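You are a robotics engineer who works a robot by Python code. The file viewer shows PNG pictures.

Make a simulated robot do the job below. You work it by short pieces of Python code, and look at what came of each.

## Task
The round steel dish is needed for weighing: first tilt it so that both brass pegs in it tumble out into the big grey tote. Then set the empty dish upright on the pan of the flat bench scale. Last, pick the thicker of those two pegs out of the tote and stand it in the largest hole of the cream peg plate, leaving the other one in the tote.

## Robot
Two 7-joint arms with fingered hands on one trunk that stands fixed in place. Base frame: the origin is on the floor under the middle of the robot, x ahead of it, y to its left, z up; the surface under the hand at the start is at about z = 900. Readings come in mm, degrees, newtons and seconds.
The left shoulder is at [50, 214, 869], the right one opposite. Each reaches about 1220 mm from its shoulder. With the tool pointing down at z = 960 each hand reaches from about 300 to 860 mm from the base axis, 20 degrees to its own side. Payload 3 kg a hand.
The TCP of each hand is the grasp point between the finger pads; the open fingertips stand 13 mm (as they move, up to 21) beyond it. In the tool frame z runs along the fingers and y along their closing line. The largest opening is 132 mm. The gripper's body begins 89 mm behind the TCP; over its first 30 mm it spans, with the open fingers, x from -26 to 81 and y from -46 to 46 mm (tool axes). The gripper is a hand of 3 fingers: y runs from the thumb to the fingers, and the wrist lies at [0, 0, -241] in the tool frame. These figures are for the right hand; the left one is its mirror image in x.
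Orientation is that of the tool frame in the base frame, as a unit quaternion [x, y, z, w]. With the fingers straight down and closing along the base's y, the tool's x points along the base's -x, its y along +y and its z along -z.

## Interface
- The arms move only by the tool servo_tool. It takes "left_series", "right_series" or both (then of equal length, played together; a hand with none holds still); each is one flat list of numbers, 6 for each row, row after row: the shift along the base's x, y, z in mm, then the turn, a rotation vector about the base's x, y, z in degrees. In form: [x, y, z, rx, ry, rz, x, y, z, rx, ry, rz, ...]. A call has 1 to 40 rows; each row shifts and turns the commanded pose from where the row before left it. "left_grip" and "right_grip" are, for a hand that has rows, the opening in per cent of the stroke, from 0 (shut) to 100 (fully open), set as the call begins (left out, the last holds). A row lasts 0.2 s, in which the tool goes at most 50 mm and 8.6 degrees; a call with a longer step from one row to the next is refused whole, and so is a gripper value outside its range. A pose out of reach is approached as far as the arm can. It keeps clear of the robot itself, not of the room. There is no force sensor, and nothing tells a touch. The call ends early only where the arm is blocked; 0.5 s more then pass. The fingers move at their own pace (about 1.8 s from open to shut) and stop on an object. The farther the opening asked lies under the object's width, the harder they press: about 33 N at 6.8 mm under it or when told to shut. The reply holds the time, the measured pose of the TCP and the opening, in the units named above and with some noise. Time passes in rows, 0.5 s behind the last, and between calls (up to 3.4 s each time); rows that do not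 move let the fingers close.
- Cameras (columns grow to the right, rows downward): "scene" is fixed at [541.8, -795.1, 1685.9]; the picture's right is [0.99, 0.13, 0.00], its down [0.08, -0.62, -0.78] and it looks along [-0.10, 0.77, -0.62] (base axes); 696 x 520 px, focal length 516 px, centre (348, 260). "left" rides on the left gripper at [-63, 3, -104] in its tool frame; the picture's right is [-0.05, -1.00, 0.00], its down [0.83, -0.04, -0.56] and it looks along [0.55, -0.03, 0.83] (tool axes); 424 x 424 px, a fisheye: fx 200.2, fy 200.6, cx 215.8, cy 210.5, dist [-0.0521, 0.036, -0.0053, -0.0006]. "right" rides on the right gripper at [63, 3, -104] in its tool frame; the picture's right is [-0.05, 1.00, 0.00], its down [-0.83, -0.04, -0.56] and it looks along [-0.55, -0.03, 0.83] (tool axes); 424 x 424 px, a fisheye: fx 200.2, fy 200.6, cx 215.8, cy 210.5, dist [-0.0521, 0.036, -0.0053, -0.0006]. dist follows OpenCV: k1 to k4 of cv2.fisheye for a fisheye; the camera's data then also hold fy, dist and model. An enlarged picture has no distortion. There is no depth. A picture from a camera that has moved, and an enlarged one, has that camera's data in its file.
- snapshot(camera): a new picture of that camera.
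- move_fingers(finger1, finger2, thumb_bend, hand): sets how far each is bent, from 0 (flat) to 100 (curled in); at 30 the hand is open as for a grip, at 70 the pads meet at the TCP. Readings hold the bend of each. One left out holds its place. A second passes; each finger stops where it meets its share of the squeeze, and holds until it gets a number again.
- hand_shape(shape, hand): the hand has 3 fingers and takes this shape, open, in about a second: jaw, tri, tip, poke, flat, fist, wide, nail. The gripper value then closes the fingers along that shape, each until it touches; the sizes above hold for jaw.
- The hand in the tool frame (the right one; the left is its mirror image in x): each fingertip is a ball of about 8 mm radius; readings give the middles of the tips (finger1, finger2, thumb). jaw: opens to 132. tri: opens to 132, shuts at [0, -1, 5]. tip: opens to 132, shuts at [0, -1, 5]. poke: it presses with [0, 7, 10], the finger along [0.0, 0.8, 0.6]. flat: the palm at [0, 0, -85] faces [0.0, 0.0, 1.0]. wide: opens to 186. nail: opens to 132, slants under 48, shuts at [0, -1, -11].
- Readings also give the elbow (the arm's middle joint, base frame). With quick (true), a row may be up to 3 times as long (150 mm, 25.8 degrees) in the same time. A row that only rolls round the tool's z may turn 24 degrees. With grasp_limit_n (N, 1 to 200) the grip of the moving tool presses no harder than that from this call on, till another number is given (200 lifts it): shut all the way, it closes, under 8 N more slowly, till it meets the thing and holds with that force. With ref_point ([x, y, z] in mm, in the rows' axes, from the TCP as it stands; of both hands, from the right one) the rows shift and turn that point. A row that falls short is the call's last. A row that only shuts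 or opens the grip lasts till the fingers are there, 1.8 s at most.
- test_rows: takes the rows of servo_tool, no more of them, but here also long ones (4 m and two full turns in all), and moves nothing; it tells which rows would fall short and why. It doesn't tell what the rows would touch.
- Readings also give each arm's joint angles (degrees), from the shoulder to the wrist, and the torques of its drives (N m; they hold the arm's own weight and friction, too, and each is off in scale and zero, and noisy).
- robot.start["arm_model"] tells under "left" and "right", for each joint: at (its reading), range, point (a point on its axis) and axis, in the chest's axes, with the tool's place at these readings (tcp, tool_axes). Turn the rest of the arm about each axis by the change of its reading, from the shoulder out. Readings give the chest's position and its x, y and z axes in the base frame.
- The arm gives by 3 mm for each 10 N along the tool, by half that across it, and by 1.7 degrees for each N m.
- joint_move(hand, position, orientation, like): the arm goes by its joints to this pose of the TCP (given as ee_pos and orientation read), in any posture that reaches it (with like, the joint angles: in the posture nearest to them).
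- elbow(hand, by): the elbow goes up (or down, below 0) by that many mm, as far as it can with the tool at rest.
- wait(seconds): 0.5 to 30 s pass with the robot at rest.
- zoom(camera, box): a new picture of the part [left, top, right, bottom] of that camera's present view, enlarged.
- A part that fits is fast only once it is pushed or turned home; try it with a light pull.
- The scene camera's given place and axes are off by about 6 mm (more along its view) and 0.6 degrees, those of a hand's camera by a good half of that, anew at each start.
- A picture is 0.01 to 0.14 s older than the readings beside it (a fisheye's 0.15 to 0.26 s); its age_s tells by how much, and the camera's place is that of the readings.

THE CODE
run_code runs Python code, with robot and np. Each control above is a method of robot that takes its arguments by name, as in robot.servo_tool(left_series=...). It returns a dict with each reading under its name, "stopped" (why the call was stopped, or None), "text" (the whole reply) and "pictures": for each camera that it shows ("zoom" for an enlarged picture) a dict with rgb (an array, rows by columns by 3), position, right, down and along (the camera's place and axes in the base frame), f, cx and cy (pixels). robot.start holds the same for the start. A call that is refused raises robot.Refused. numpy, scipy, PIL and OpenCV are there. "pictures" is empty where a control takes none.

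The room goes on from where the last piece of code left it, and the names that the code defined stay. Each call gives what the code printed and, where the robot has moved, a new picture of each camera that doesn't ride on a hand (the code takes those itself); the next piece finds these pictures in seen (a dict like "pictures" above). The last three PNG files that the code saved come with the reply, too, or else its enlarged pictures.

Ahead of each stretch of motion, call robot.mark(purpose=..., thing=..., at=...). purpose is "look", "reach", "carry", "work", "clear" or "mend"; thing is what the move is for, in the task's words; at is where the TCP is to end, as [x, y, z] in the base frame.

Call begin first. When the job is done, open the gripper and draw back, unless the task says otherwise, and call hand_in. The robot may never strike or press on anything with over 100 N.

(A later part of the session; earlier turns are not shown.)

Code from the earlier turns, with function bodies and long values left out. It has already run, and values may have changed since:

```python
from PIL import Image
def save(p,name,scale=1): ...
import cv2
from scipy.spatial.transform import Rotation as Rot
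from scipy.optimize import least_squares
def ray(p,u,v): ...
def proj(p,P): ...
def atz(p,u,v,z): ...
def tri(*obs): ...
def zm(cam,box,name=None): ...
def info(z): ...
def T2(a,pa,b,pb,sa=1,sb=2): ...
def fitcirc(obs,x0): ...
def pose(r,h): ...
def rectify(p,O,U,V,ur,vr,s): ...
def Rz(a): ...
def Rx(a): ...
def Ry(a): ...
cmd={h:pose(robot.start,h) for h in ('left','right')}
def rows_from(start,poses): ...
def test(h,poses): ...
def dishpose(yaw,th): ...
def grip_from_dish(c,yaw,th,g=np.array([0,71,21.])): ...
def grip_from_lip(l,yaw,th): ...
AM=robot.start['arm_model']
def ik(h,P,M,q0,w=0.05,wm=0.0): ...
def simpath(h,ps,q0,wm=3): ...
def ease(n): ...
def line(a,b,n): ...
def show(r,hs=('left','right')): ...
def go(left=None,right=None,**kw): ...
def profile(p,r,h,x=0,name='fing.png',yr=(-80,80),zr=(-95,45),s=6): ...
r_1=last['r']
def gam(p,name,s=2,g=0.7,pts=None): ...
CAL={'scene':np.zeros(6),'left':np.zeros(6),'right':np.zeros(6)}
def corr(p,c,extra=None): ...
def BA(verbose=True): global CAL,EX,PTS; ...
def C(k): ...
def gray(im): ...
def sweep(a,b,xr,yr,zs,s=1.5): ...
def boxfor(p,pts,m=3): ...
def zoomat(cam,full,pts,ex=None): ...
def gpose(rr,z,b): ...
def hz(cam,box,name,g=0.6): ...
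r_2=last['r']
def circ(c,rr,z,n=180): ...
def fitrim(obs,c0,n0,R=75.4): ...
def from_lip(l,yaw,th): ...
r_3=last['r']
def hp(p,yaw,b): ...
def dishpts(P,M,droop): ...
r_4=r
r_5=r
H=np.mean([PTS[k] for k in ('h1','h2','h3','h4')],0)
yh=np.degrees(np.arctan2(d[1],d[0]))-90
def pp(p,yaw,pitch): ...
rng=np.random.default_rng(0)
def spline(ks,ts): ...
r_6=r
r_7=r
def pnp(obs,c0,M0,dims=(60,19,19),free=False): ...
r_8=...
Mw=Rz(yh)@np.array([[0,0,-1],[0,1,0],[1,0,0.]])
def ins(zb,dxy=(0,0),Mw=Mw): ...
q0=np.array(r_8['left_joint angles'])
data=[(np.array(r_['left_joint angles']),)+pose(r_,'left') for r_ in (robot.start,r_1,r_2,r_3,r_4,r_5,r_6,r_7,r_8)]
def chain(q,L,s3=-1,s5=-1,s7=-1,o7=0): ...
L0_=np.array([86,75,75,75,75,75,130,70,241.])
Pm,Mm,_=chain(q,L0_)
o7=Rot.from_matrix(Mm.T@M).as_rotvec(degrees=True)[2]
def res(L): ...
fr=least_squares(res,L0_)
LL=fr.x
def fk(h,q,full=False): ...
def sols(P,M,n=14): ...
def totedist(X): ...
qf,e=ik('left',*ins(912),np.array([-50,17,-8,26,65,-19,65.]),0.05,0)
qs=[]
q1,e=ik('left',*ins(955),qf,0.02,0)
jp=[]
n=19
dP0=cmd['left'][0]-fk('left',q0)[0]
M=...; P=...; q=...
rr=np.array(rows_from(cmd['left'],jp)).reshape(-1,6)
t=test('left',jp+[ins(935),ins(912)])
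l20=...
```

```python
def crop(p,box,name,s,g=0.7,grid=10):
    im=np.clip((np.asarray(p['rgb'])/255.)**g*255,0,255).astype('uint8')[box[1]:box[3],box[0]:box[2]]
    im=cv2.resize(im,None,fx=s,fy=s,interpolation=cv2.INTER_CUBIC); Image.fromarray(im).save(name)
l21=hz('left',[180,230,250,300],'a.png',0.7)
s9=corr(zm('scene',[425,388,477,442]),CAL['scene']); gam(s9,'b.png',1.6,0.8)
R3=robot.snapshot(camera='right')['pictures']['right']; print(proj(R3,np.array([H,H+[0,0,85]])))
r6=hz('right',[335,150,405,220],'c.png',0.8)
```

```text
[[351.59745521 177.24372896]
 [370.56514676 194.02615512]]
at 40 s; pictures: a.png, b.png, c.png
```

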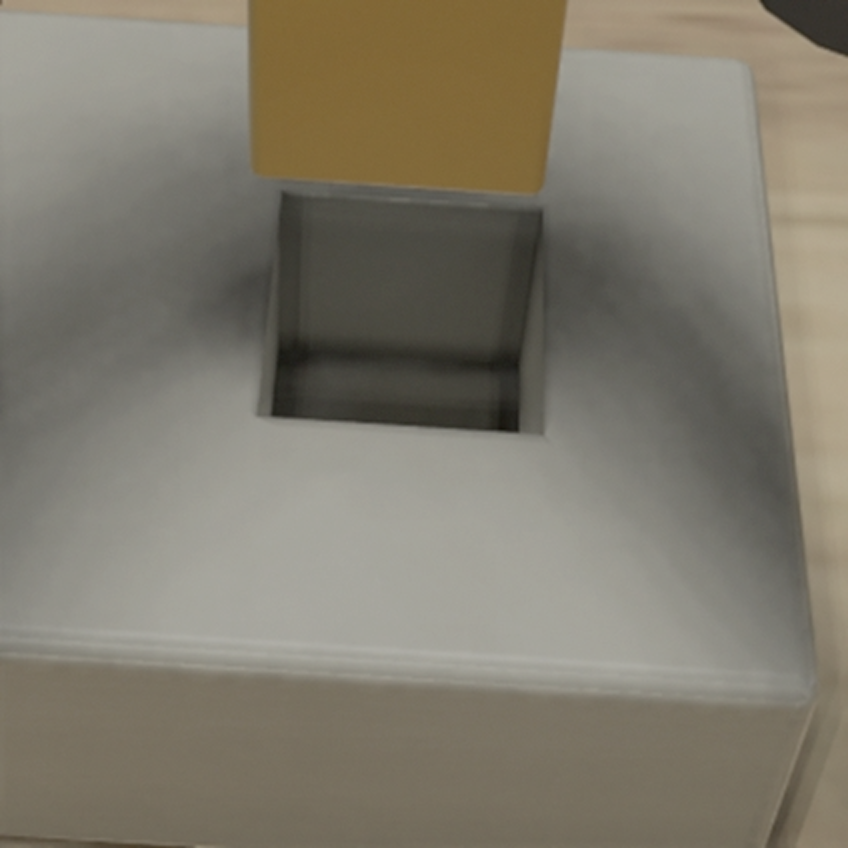

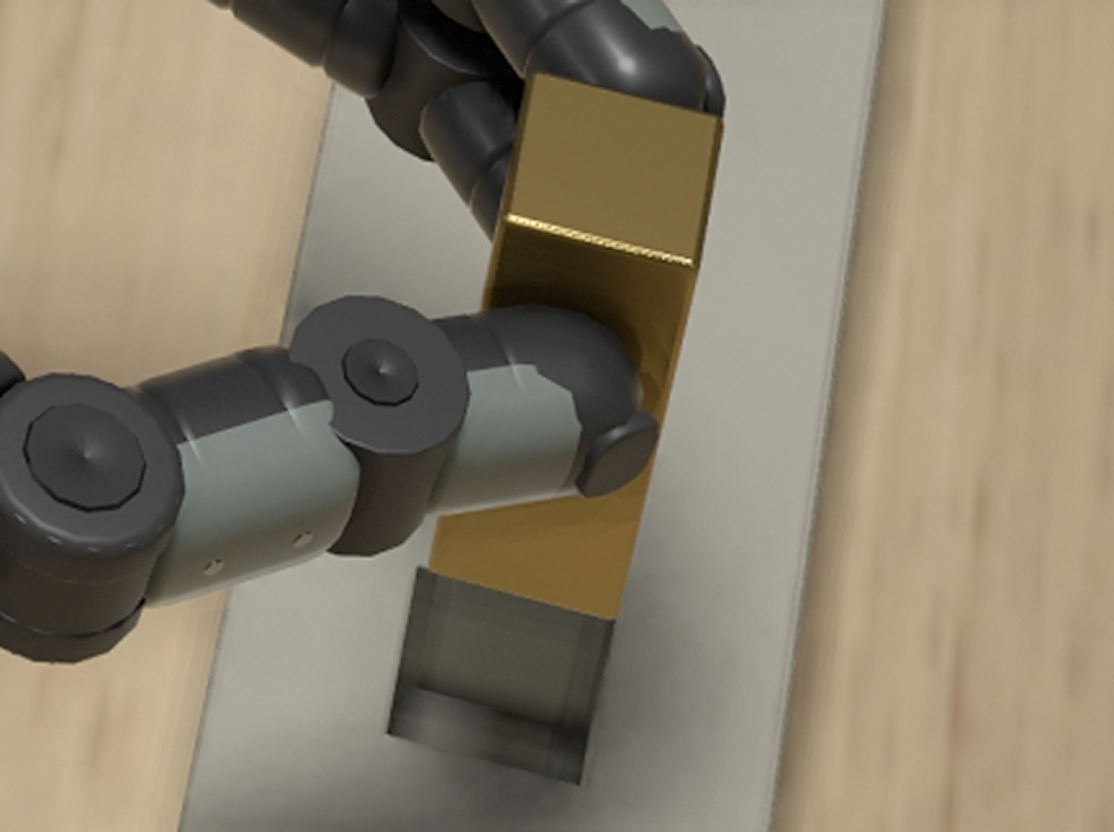

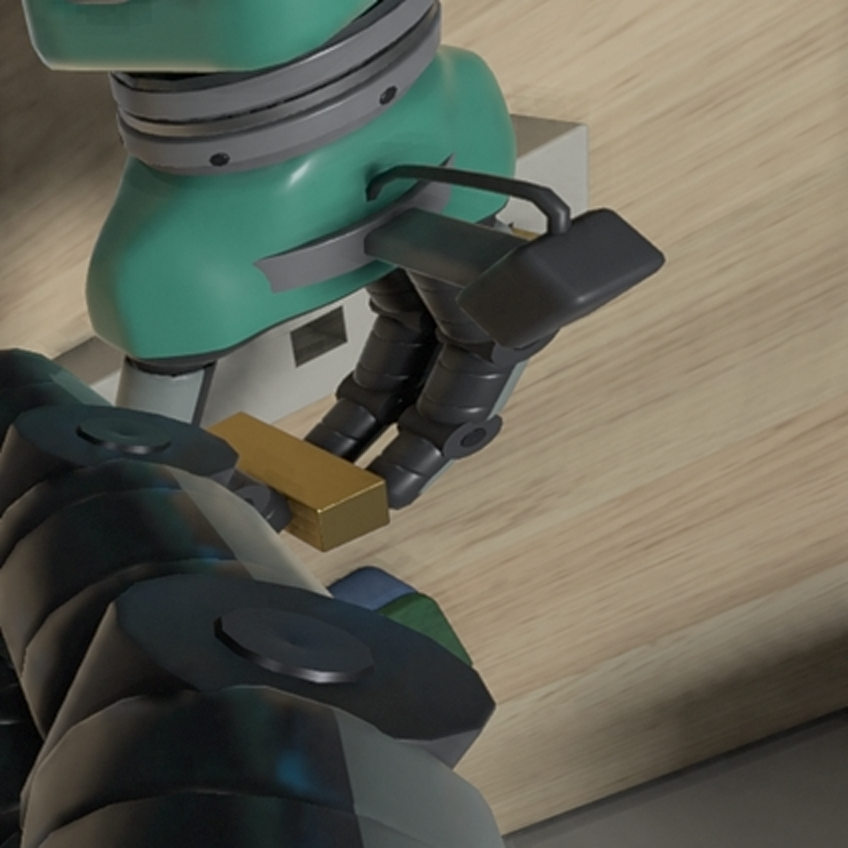

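```python
def fitboth(pegobs,holeobs,c0,verbose=True):
    def un(x):
        return x[:3],Rot.from_rotvec(np.radians(x[3:6])).as_matrix()@Mw,np.array([x[6],x[7],x[7]]),x[8:11],x[11],x[12]
    def cam(p,k,x): return p if k=='s' else corr(p,x[13:19] if k=='l' else x[19:25])
    def res(x):
        c,M,dd,h,yw,hs=un(x); o=[]
        for p,k,s,w,lst in pegobs:
            q=cam(p,k,x)
            for sg,uv in lst: o+=list((proj(q,c+M@(np.array(sg)*dd/2))*s-uv)/w)
        for p,k,s,w,lst in holeobs:
            q=cam(p,k,x)
            for sg,uv in lst: o+=list((proj(q,h+Rz(yw)@np.array([sg[0]*hs/2,sg[1]*hs/2,0]))*s-uv)/w)
        o+=list(x[13:19]/[1.5,1.5,1.5,.3,.3,.3])+list(x[19:25]/[2,2,2,.3,.3,.3])+[(x[6]-60)/0.5,(h[2]-930)/2]
        return np.array(o)
    r=least_squares(res,np.r_[c0,0,0,0,60,20,H,yh,21.7,np.zeros(12)])
    c,M,dd,h,yw,hs=un(r.x); bot=c-M[:,0]*dd[0]/2
    Mh=Rz(yw)@np.array([[0,0,-1],[0,1,0],[1,0,0.]])
    J=r.jac; cov=np.linalg.inv(J.T@J)
    if verbose:
        print('peg',c.round(2),dd.round(2),'hole',h.round(2),round(yw,2),round(hs,2),'rms',np.sqrt(np.mean(r.fun**2)).round(2),'max',np.abs(r.fun).max().round(1))
        print('bottom - hole (plate axes)',(Rz(-yw)@(bot-h)).round(2),'rot needed',Rot.from_matrix(Mh@M.T).as_rotvec(degrees=True).round(2),'sd rot',np.sqrt(np.diag(cov))[3:6].round(2),'cam',r.x[13:19].round(2))
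    return dict(c=c,M=M,bot=bot,h=h,Mh=Mh,yw=yw,x=r.x)
pegobs=[(s9,'s',1.6,2,[((1,1,1),(534,71)),((1,1,-1),(724,118)),((1,-1,-1),(698,266)),((1,-1,1),(502,216)),((-1,-1,1),(428,569)),((-1,-1,-1),(617,621))]),
 (l20,'l',2,2,[((1,1,-1),(311,17)),((1,-1,-1),(501,30)),((1,-1,1),(506,124)),((1,1,1),(291,112))]),
 (l21,'l',2,2,[((-1,1,1),(252,177)),((-1,-1,1),(544,194))]),
 (r6,'r',2,2,[((1,1,1),(385,478)),((1,1,-1),(389,522)),((1,-1,-1),(323,552)),((1,-1,1),(318,509)),((-1,1,1),(242,411))])]
holeobs=[(s9,'s',1.6,2,[((-1,1),(418,566)),((-1,-1),(386,733)),((1,-1),(582,785))]),
 (l21,'l',2,2,[((-1,1),(257,415)),((-1,-1),(546,435)),((1,-1),(545,209)),((1,1),(281,191))])]
F=fitboth(pegobs,holeobs,[647,-281,985])
lc=corr(l21,F['x'][13:19])
for dep in (16,18,20,22,24): print(dep,proj(lc,F['h']+Rz(F['yw'])@np.array([10.9,-10.9,-dep]))*2,proj(s9,F['h']+Rz(F['yw'])@np.array([10.9,10.9,-dep]))*1.6)
print('plate near bottom edge',[proj(lc,F['h']+Rz(F['yw'])@np.array([-30,10,-dep]))*2 for dep in (0,26,28,30)])
```

```text
peg [ 648.03 -278.83  985.78] [59.45 19.61 19.61] hole [ 647.14 -280.86  929.85] -10.17 21.49 rms 0.72 max 1.9
bottom - hole (plate axes) [ 0.37  1.62 26.22] rot needed [ 0.96 -0.45  0.5 ] sd rot [0.21 0.16 0.31] cam [-0.66 -1.57  2.28 -0.06  0.49 -0.27]
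16 [527.78774691 323.83346365] [596.72719989 699.82729468]
18 [525.69692869 337.50344398] [594.36808576 710.25054179]
20 [523.63430102 350.98911163] [592.01568617 720.64412207]
22 [521.59929758 364.29416927] [589.66997251 731.008162  ]
24 [519.59136712 377.42222106] [587.33091632 741.34278734]
plate near bottom edge [array([241.1708702 , 661.94162026]), array([238.97554417, 833.60414358]), array([238.82515479, 845.36377329]), array([238.67709847, 856.94096997])]
at 40 s; pictures: none, as the robot has not moved
```

```python
def correct(F,hgt,rot=1.0):
    Pn,Mn=cmd['left']; Rr=Rot.from_rotvec(Rot.from_matrix(F['Mh']@F['M'].T).as_rotvec()*rot).as_matrix()
    return (F['h']+[0,0,hgt]+Rr@(Pn-F['bot']),Rr@Mn)
T1=correct(F,3.0); print(T1[0]-cmd['left'][0])
path=[((cmd['left'][0]*0.4+T1[0]*0.6)*[1,1,0]+[0,0,T1[0][2]+16],T1[1])]+[(T1[0]+[0,0,z],T1[1]) for z in (8,3,0)]
robot.mark(purpose='carry',thing='thicker brass peg into the largest hole of the peg plate',at=[642,-280,954])
r=go(left=path); r_10=r
l22=hz('left',[155,160,285,290],'c.png',0.7)
l23=hz('left',[180,215,250,285],'a.png',0.7)
s10=corr(zm('scene',[425,392,477,446]),CAL['scene']); gam(s10,'b.png',1.6,0.8)
```

```text
[ -0.98672682  -2.30287266 -23.26280454]
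t 41.3 stopped None
left [ 639.9 -281.1  974.1] err [-0.8  0.1 -1.3] [-0.2 -0.  -0.1] w 16.3 q [-43.9, 14.7, -22.8, 26.0, 84.2, -16.6, 73.8] tips [[-11.4, 15.1, 5.4], [12.1, 15.6, 5.0], [0.2, -13.6, 2.8]] bend [65.0, 65.0, 66.0] tq [-0.33, -23.92, 2.68, -4.19, -0.49, -2.64, -0.17]
at 41 s; pictures: scene, c.png, a.png, b.png
```

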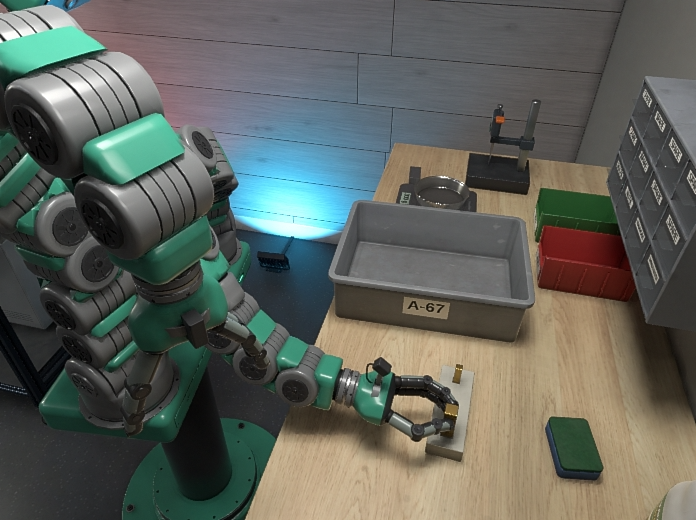

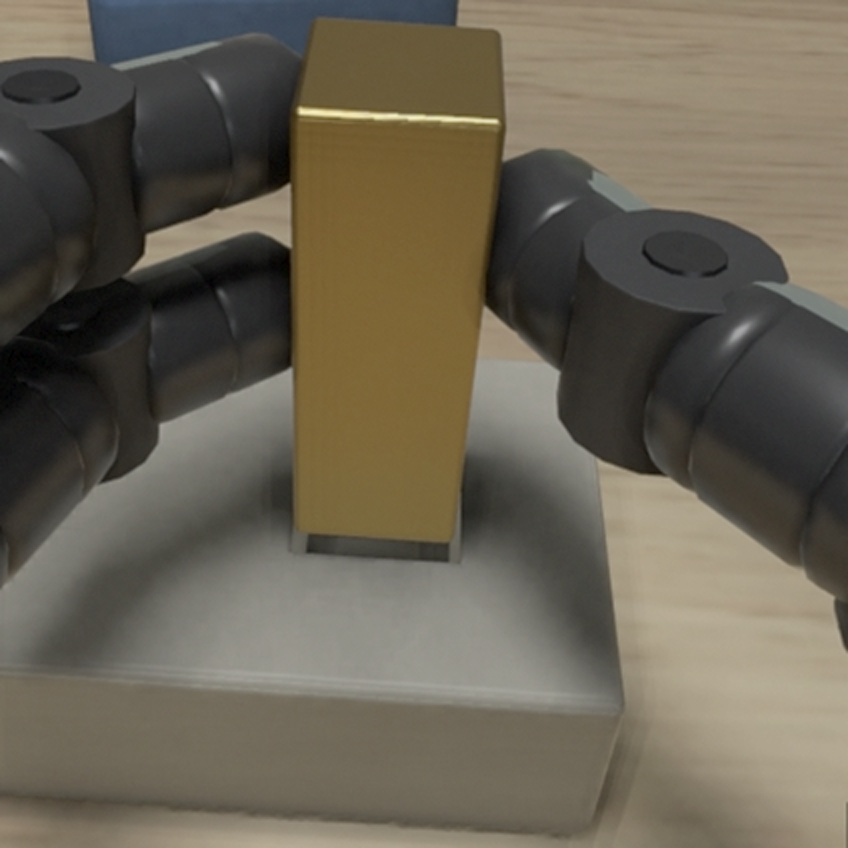

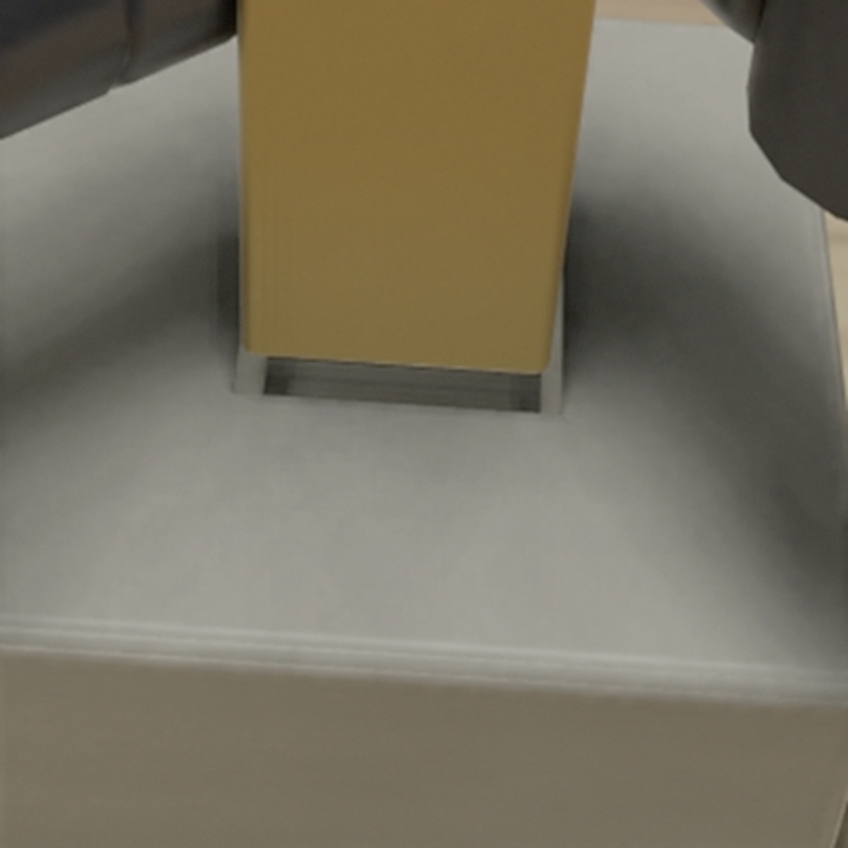

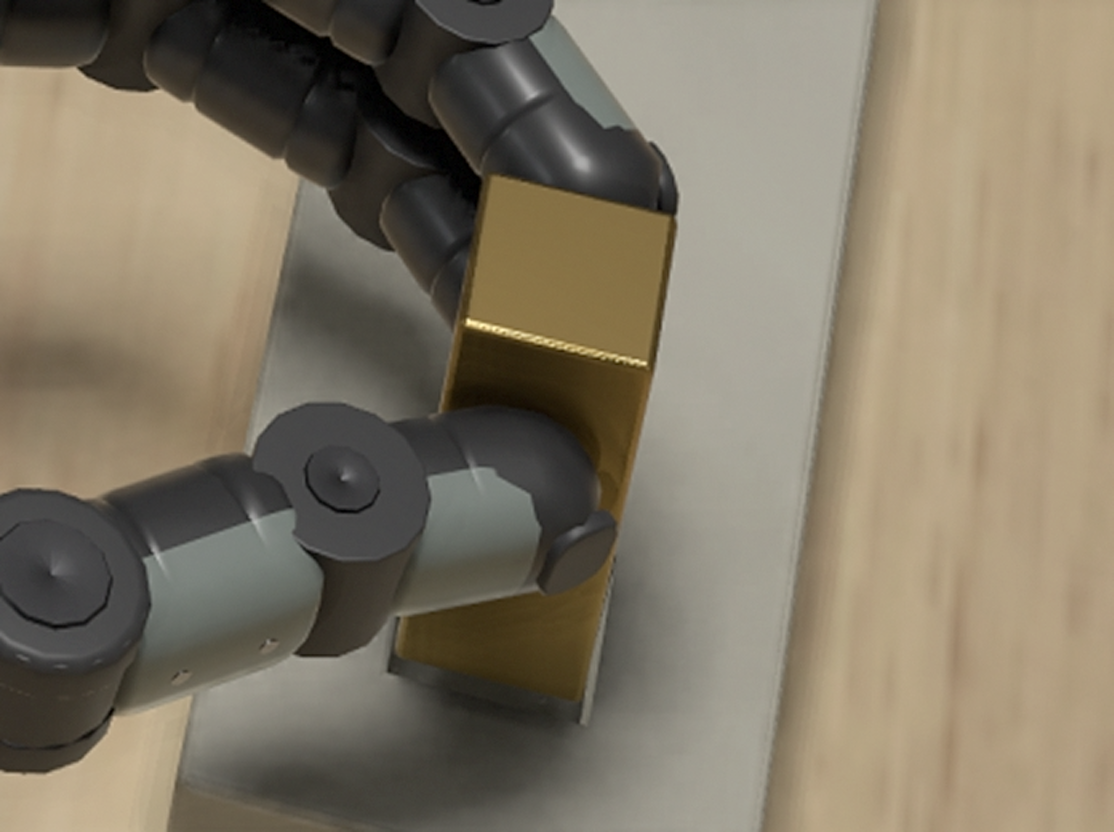

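```python
Pn,Mn=cmd['left']
path=[(Pn+[0,0,-z],Mn) for z in (2,4,7,11,15,18.5,20.5)]
r=go(left=path); r_11=r
l24=hz('left',[155,160,285,290],'a.png',0.7)
s11=corr(zm('scene',[425,392,477,446]),CAL['scene']); gam(s11,'b.png',1.6,0.8)
s12=hz('scene',[260,330,490,480],'c.png',0.8)
```

```text
t 43.1 stopped None
left [ 640.5 -279.6  954.7] err [-0.2  1.6 -0.2] [-0.2 -0.  -0.1] w 16.2 q [-43.6, 15.5, -23.1, 25.9, 83.9, -17.1, 75.5] tips [[-11.4, 15.1, 5.4], [12.0, 15.9, 3.5], [0.6, -14.9, 3.1]] bend [66.0, 66.0, 66.0] tq [-0.25, -23.85, 2.18, -4.75, -0.5, -2.53, -0.08]
at 43 s; pictures: scene, a.png, b.png, c.png
```

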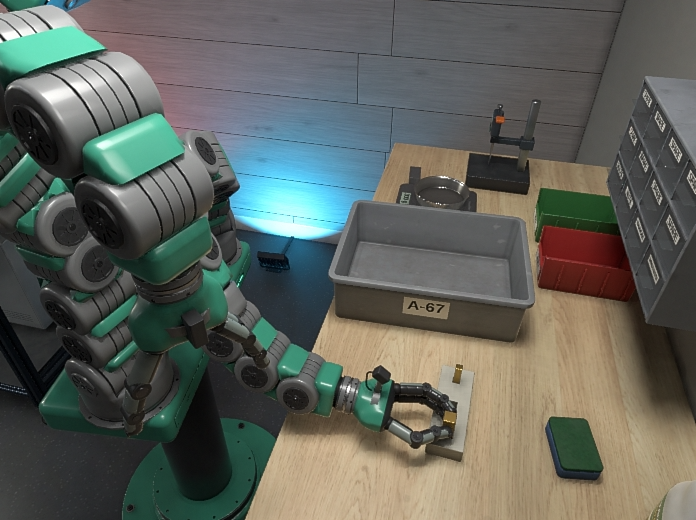

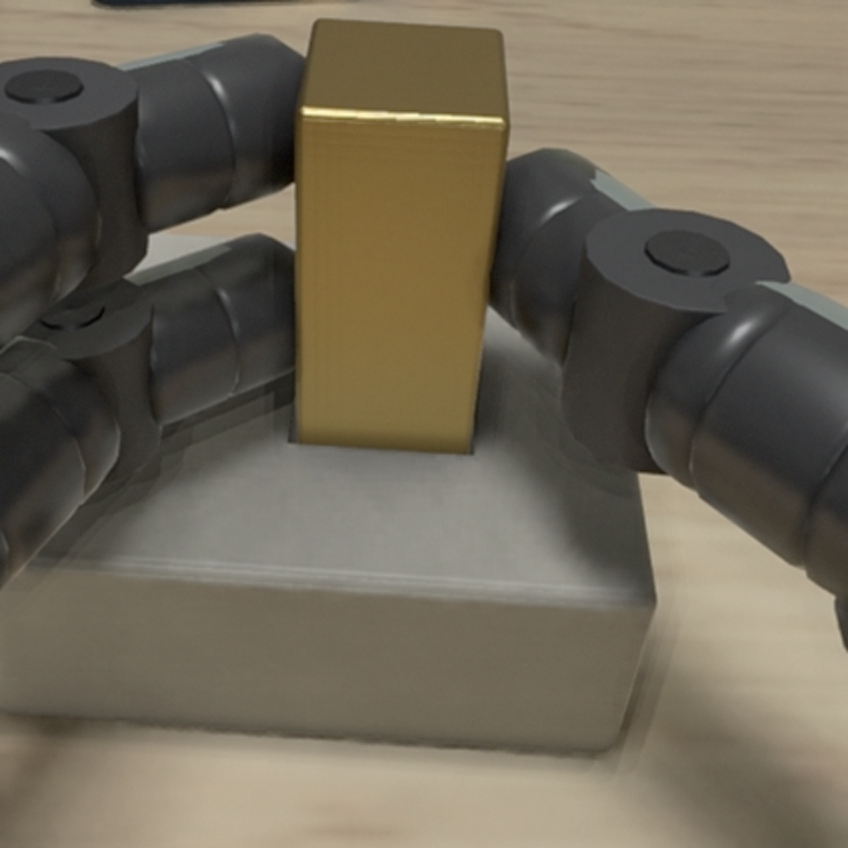

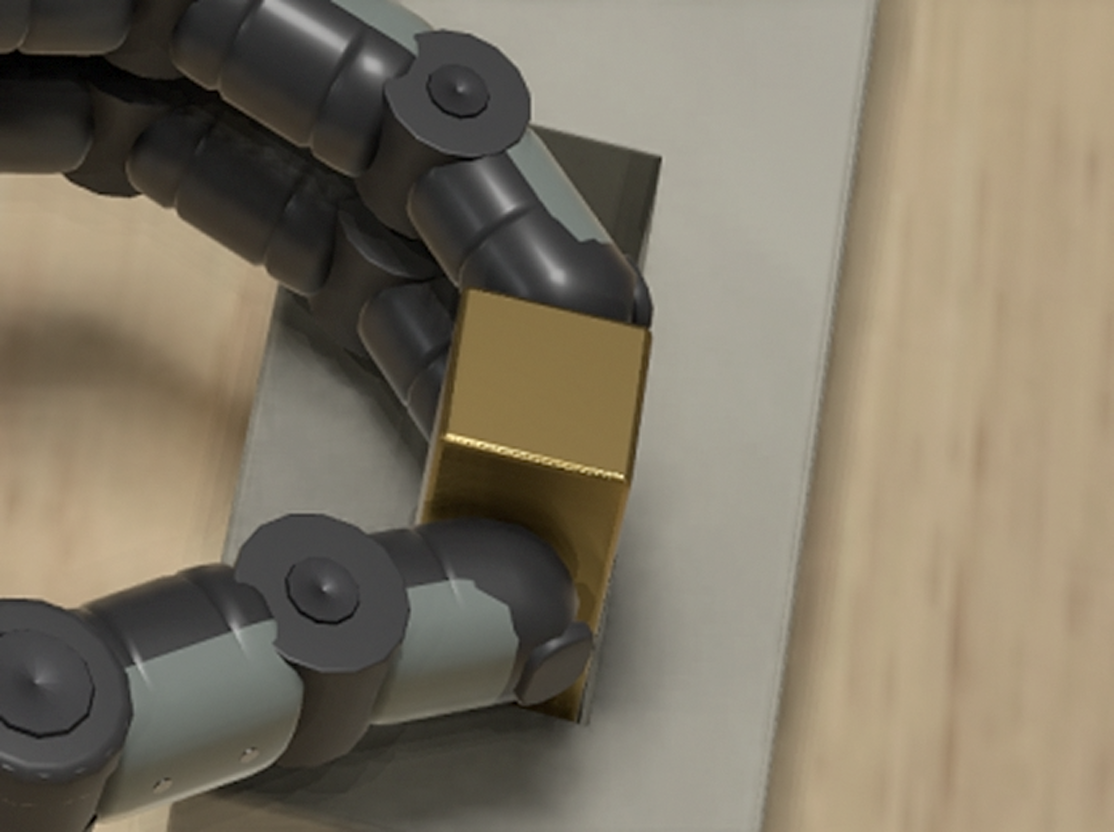

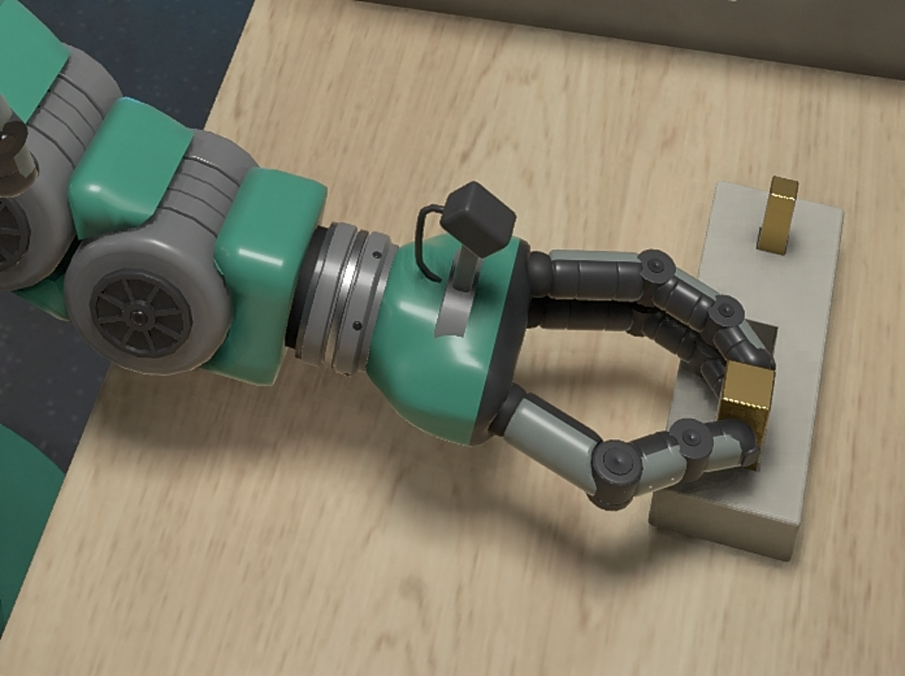

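```python
Pn,Mn=cmd['left']; bk=-Mn[:,2]
path=[(Pn+bk*0.2,Mn),(Pn+bk*0.4,Mn),(Pn+bk*3+[0,0,2],Mn)]
end=pp([590,-262,1075],yh,-68)
path+=spline([path[-1],(Pn+bk*28+[0,0,22],Mn),end],[0,3,8])
t=test('left',path)
if 'every row' in t['text']:
    robot.mark(purpose='clear',thing='thicker brass peg standing in the peg plate',at=[590,-262,1075])
    r=go(left=path,left_grip=100)
    s13=hz('scene',[410,355,490,465],'a.png',0.8)
    s14=hz('scene',[320,140,550,345],'b.png',0.8)
    L7=corr(robot.snapshot(camera='left')['pictures']['left'],CAL['left']); gam(L7,'c.png',2,0.7)
```

```text
every row is in reach
left fingertips at the last pose, as now bent (base frame): [[601.0, -247.0, 1083.0], [591.0, -245.0, 1061.0], [589.0, -276.0, 1073.0]]
t 47.7 stopped None
left [ 589.  -261.1 1074.7] err [-1.   0.9 -0.3] [ 0.1  0.3 -0. ] w 131.7 q [-53.3, 7.9, -9.8, 27.2, 92.2, -11.7, 41.1] tips [[-11.9, 74.0, 5.1], [12.6, 73.8, 5.0], [0.2, -75.8, 5.2]] bend [30.0, 30.0, 28.0] tq [0.34, -16.43, 0.56, -5.73, -0.8, -0.88, -0.09]
at 48 s; pictures: scene, a.png, b.png, c.png
```

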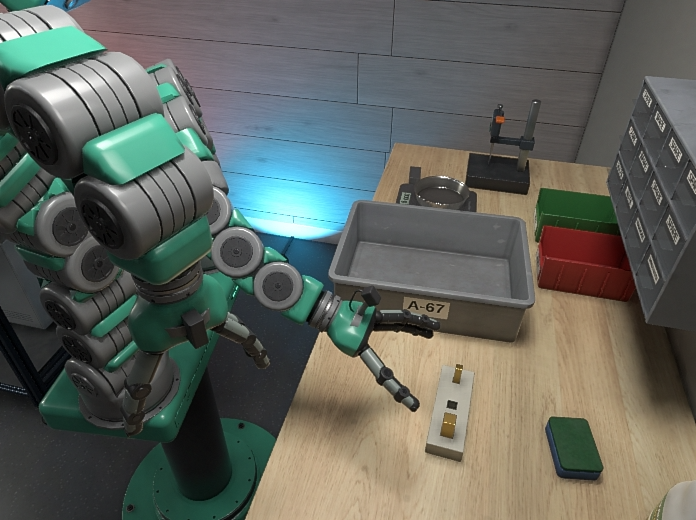

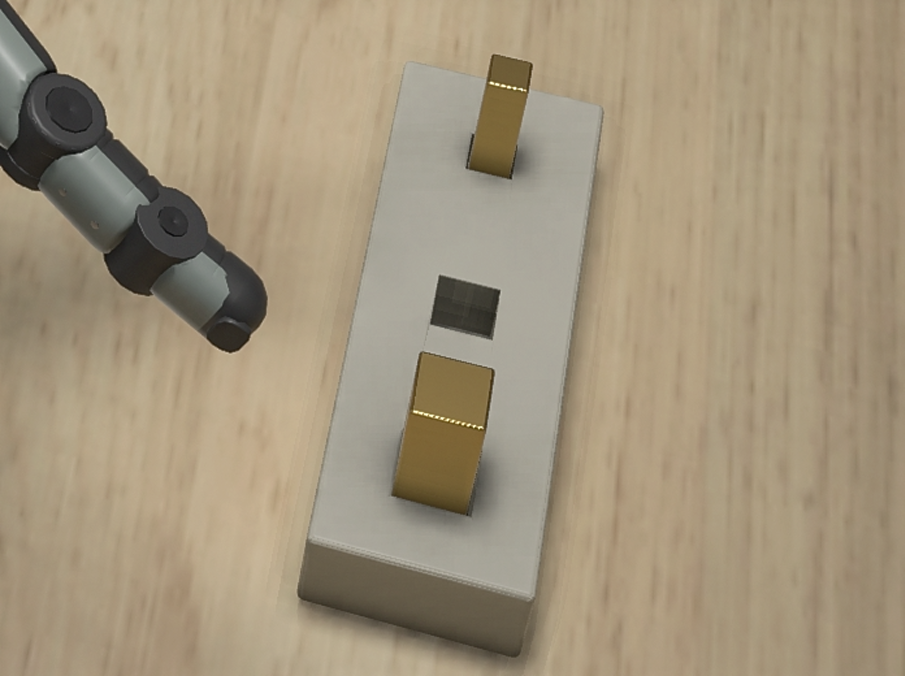

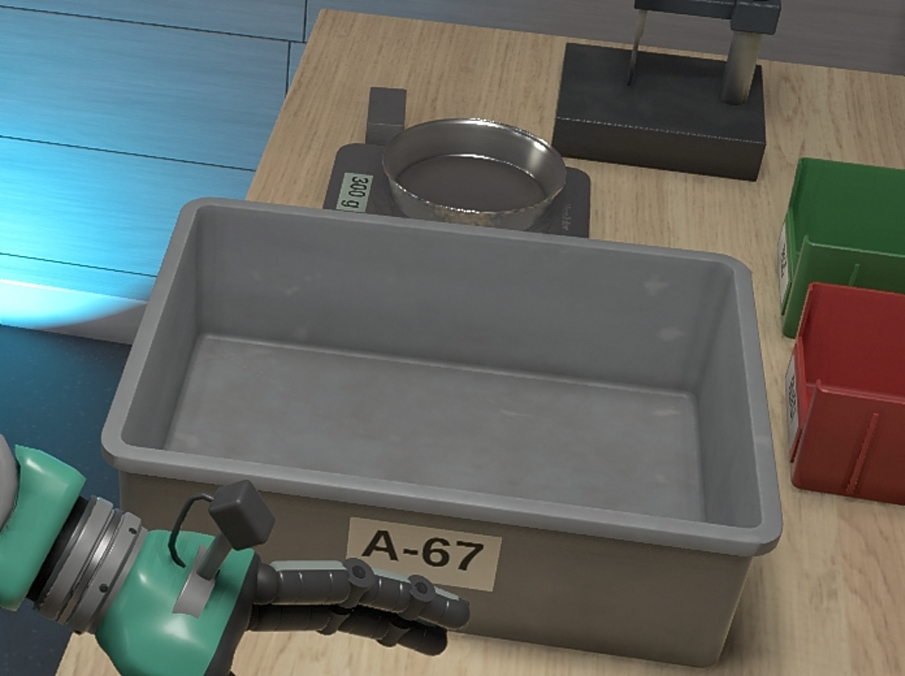

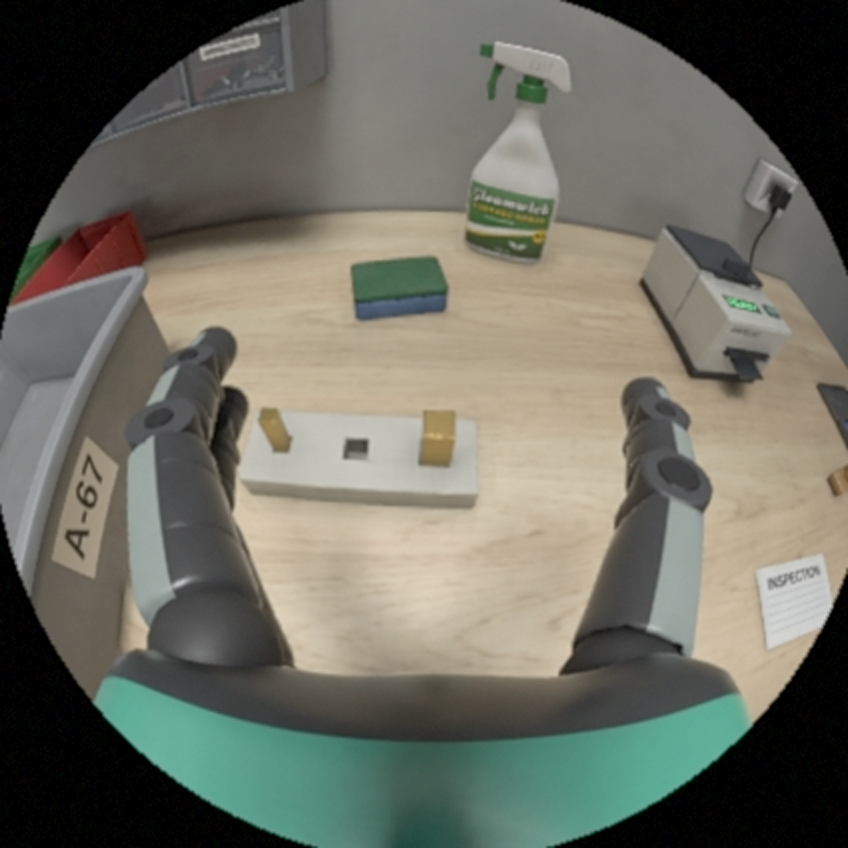

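```python
for top in (966,968,970,972):
    print(top,[(proj(s13,np.r_[F['h'][:2],top]+Rz(F['yw'])@np.array([sx*9.8,sy*9.8,0]))*1.3).round(0).tolist() for sx,sy in ((-1,1),(1,1),(1,-1),(-1,-1))])
print('seen',[(421,351),(495,369),(486,428),(411,411)])
print('plate corners moved (px)',[(proj(s13,PTS[k])*1.3-uv).round(0).tolist() for k,uv in (('p1',(405,62)),('p2',(603,106)),('p3',(535,598)),('p4',(308,540)))])
```

```text
966 [[421.0, 353.0], [495.0, 372.0], [485.0, 433.0], [410.0, 414.0]]
968 [[422.0, 348.0], [496.0, 367.0], [486.0, 429.0], [411.0, 409.0]]
970 [[423.0, 344.0], [497.0, 363.0], [487.0, 424.0], [412.0, 405.0]]
972 [[424.0, 339.0], [498.0, 358.0], [488.0, 420.0], [412.0, 400.0]]
seen [(421, 351), (495, 369), (486, 428), (411, 411)]
plate corners moved (px) [[2.0, 1.0], [0.0, 1.0], [-1.0, -1.0], [1.0, -1.0]]
at 48 s; pictures: none, as the robot has not moved
```

Request:
hand_in()

```text
Handed in.
```

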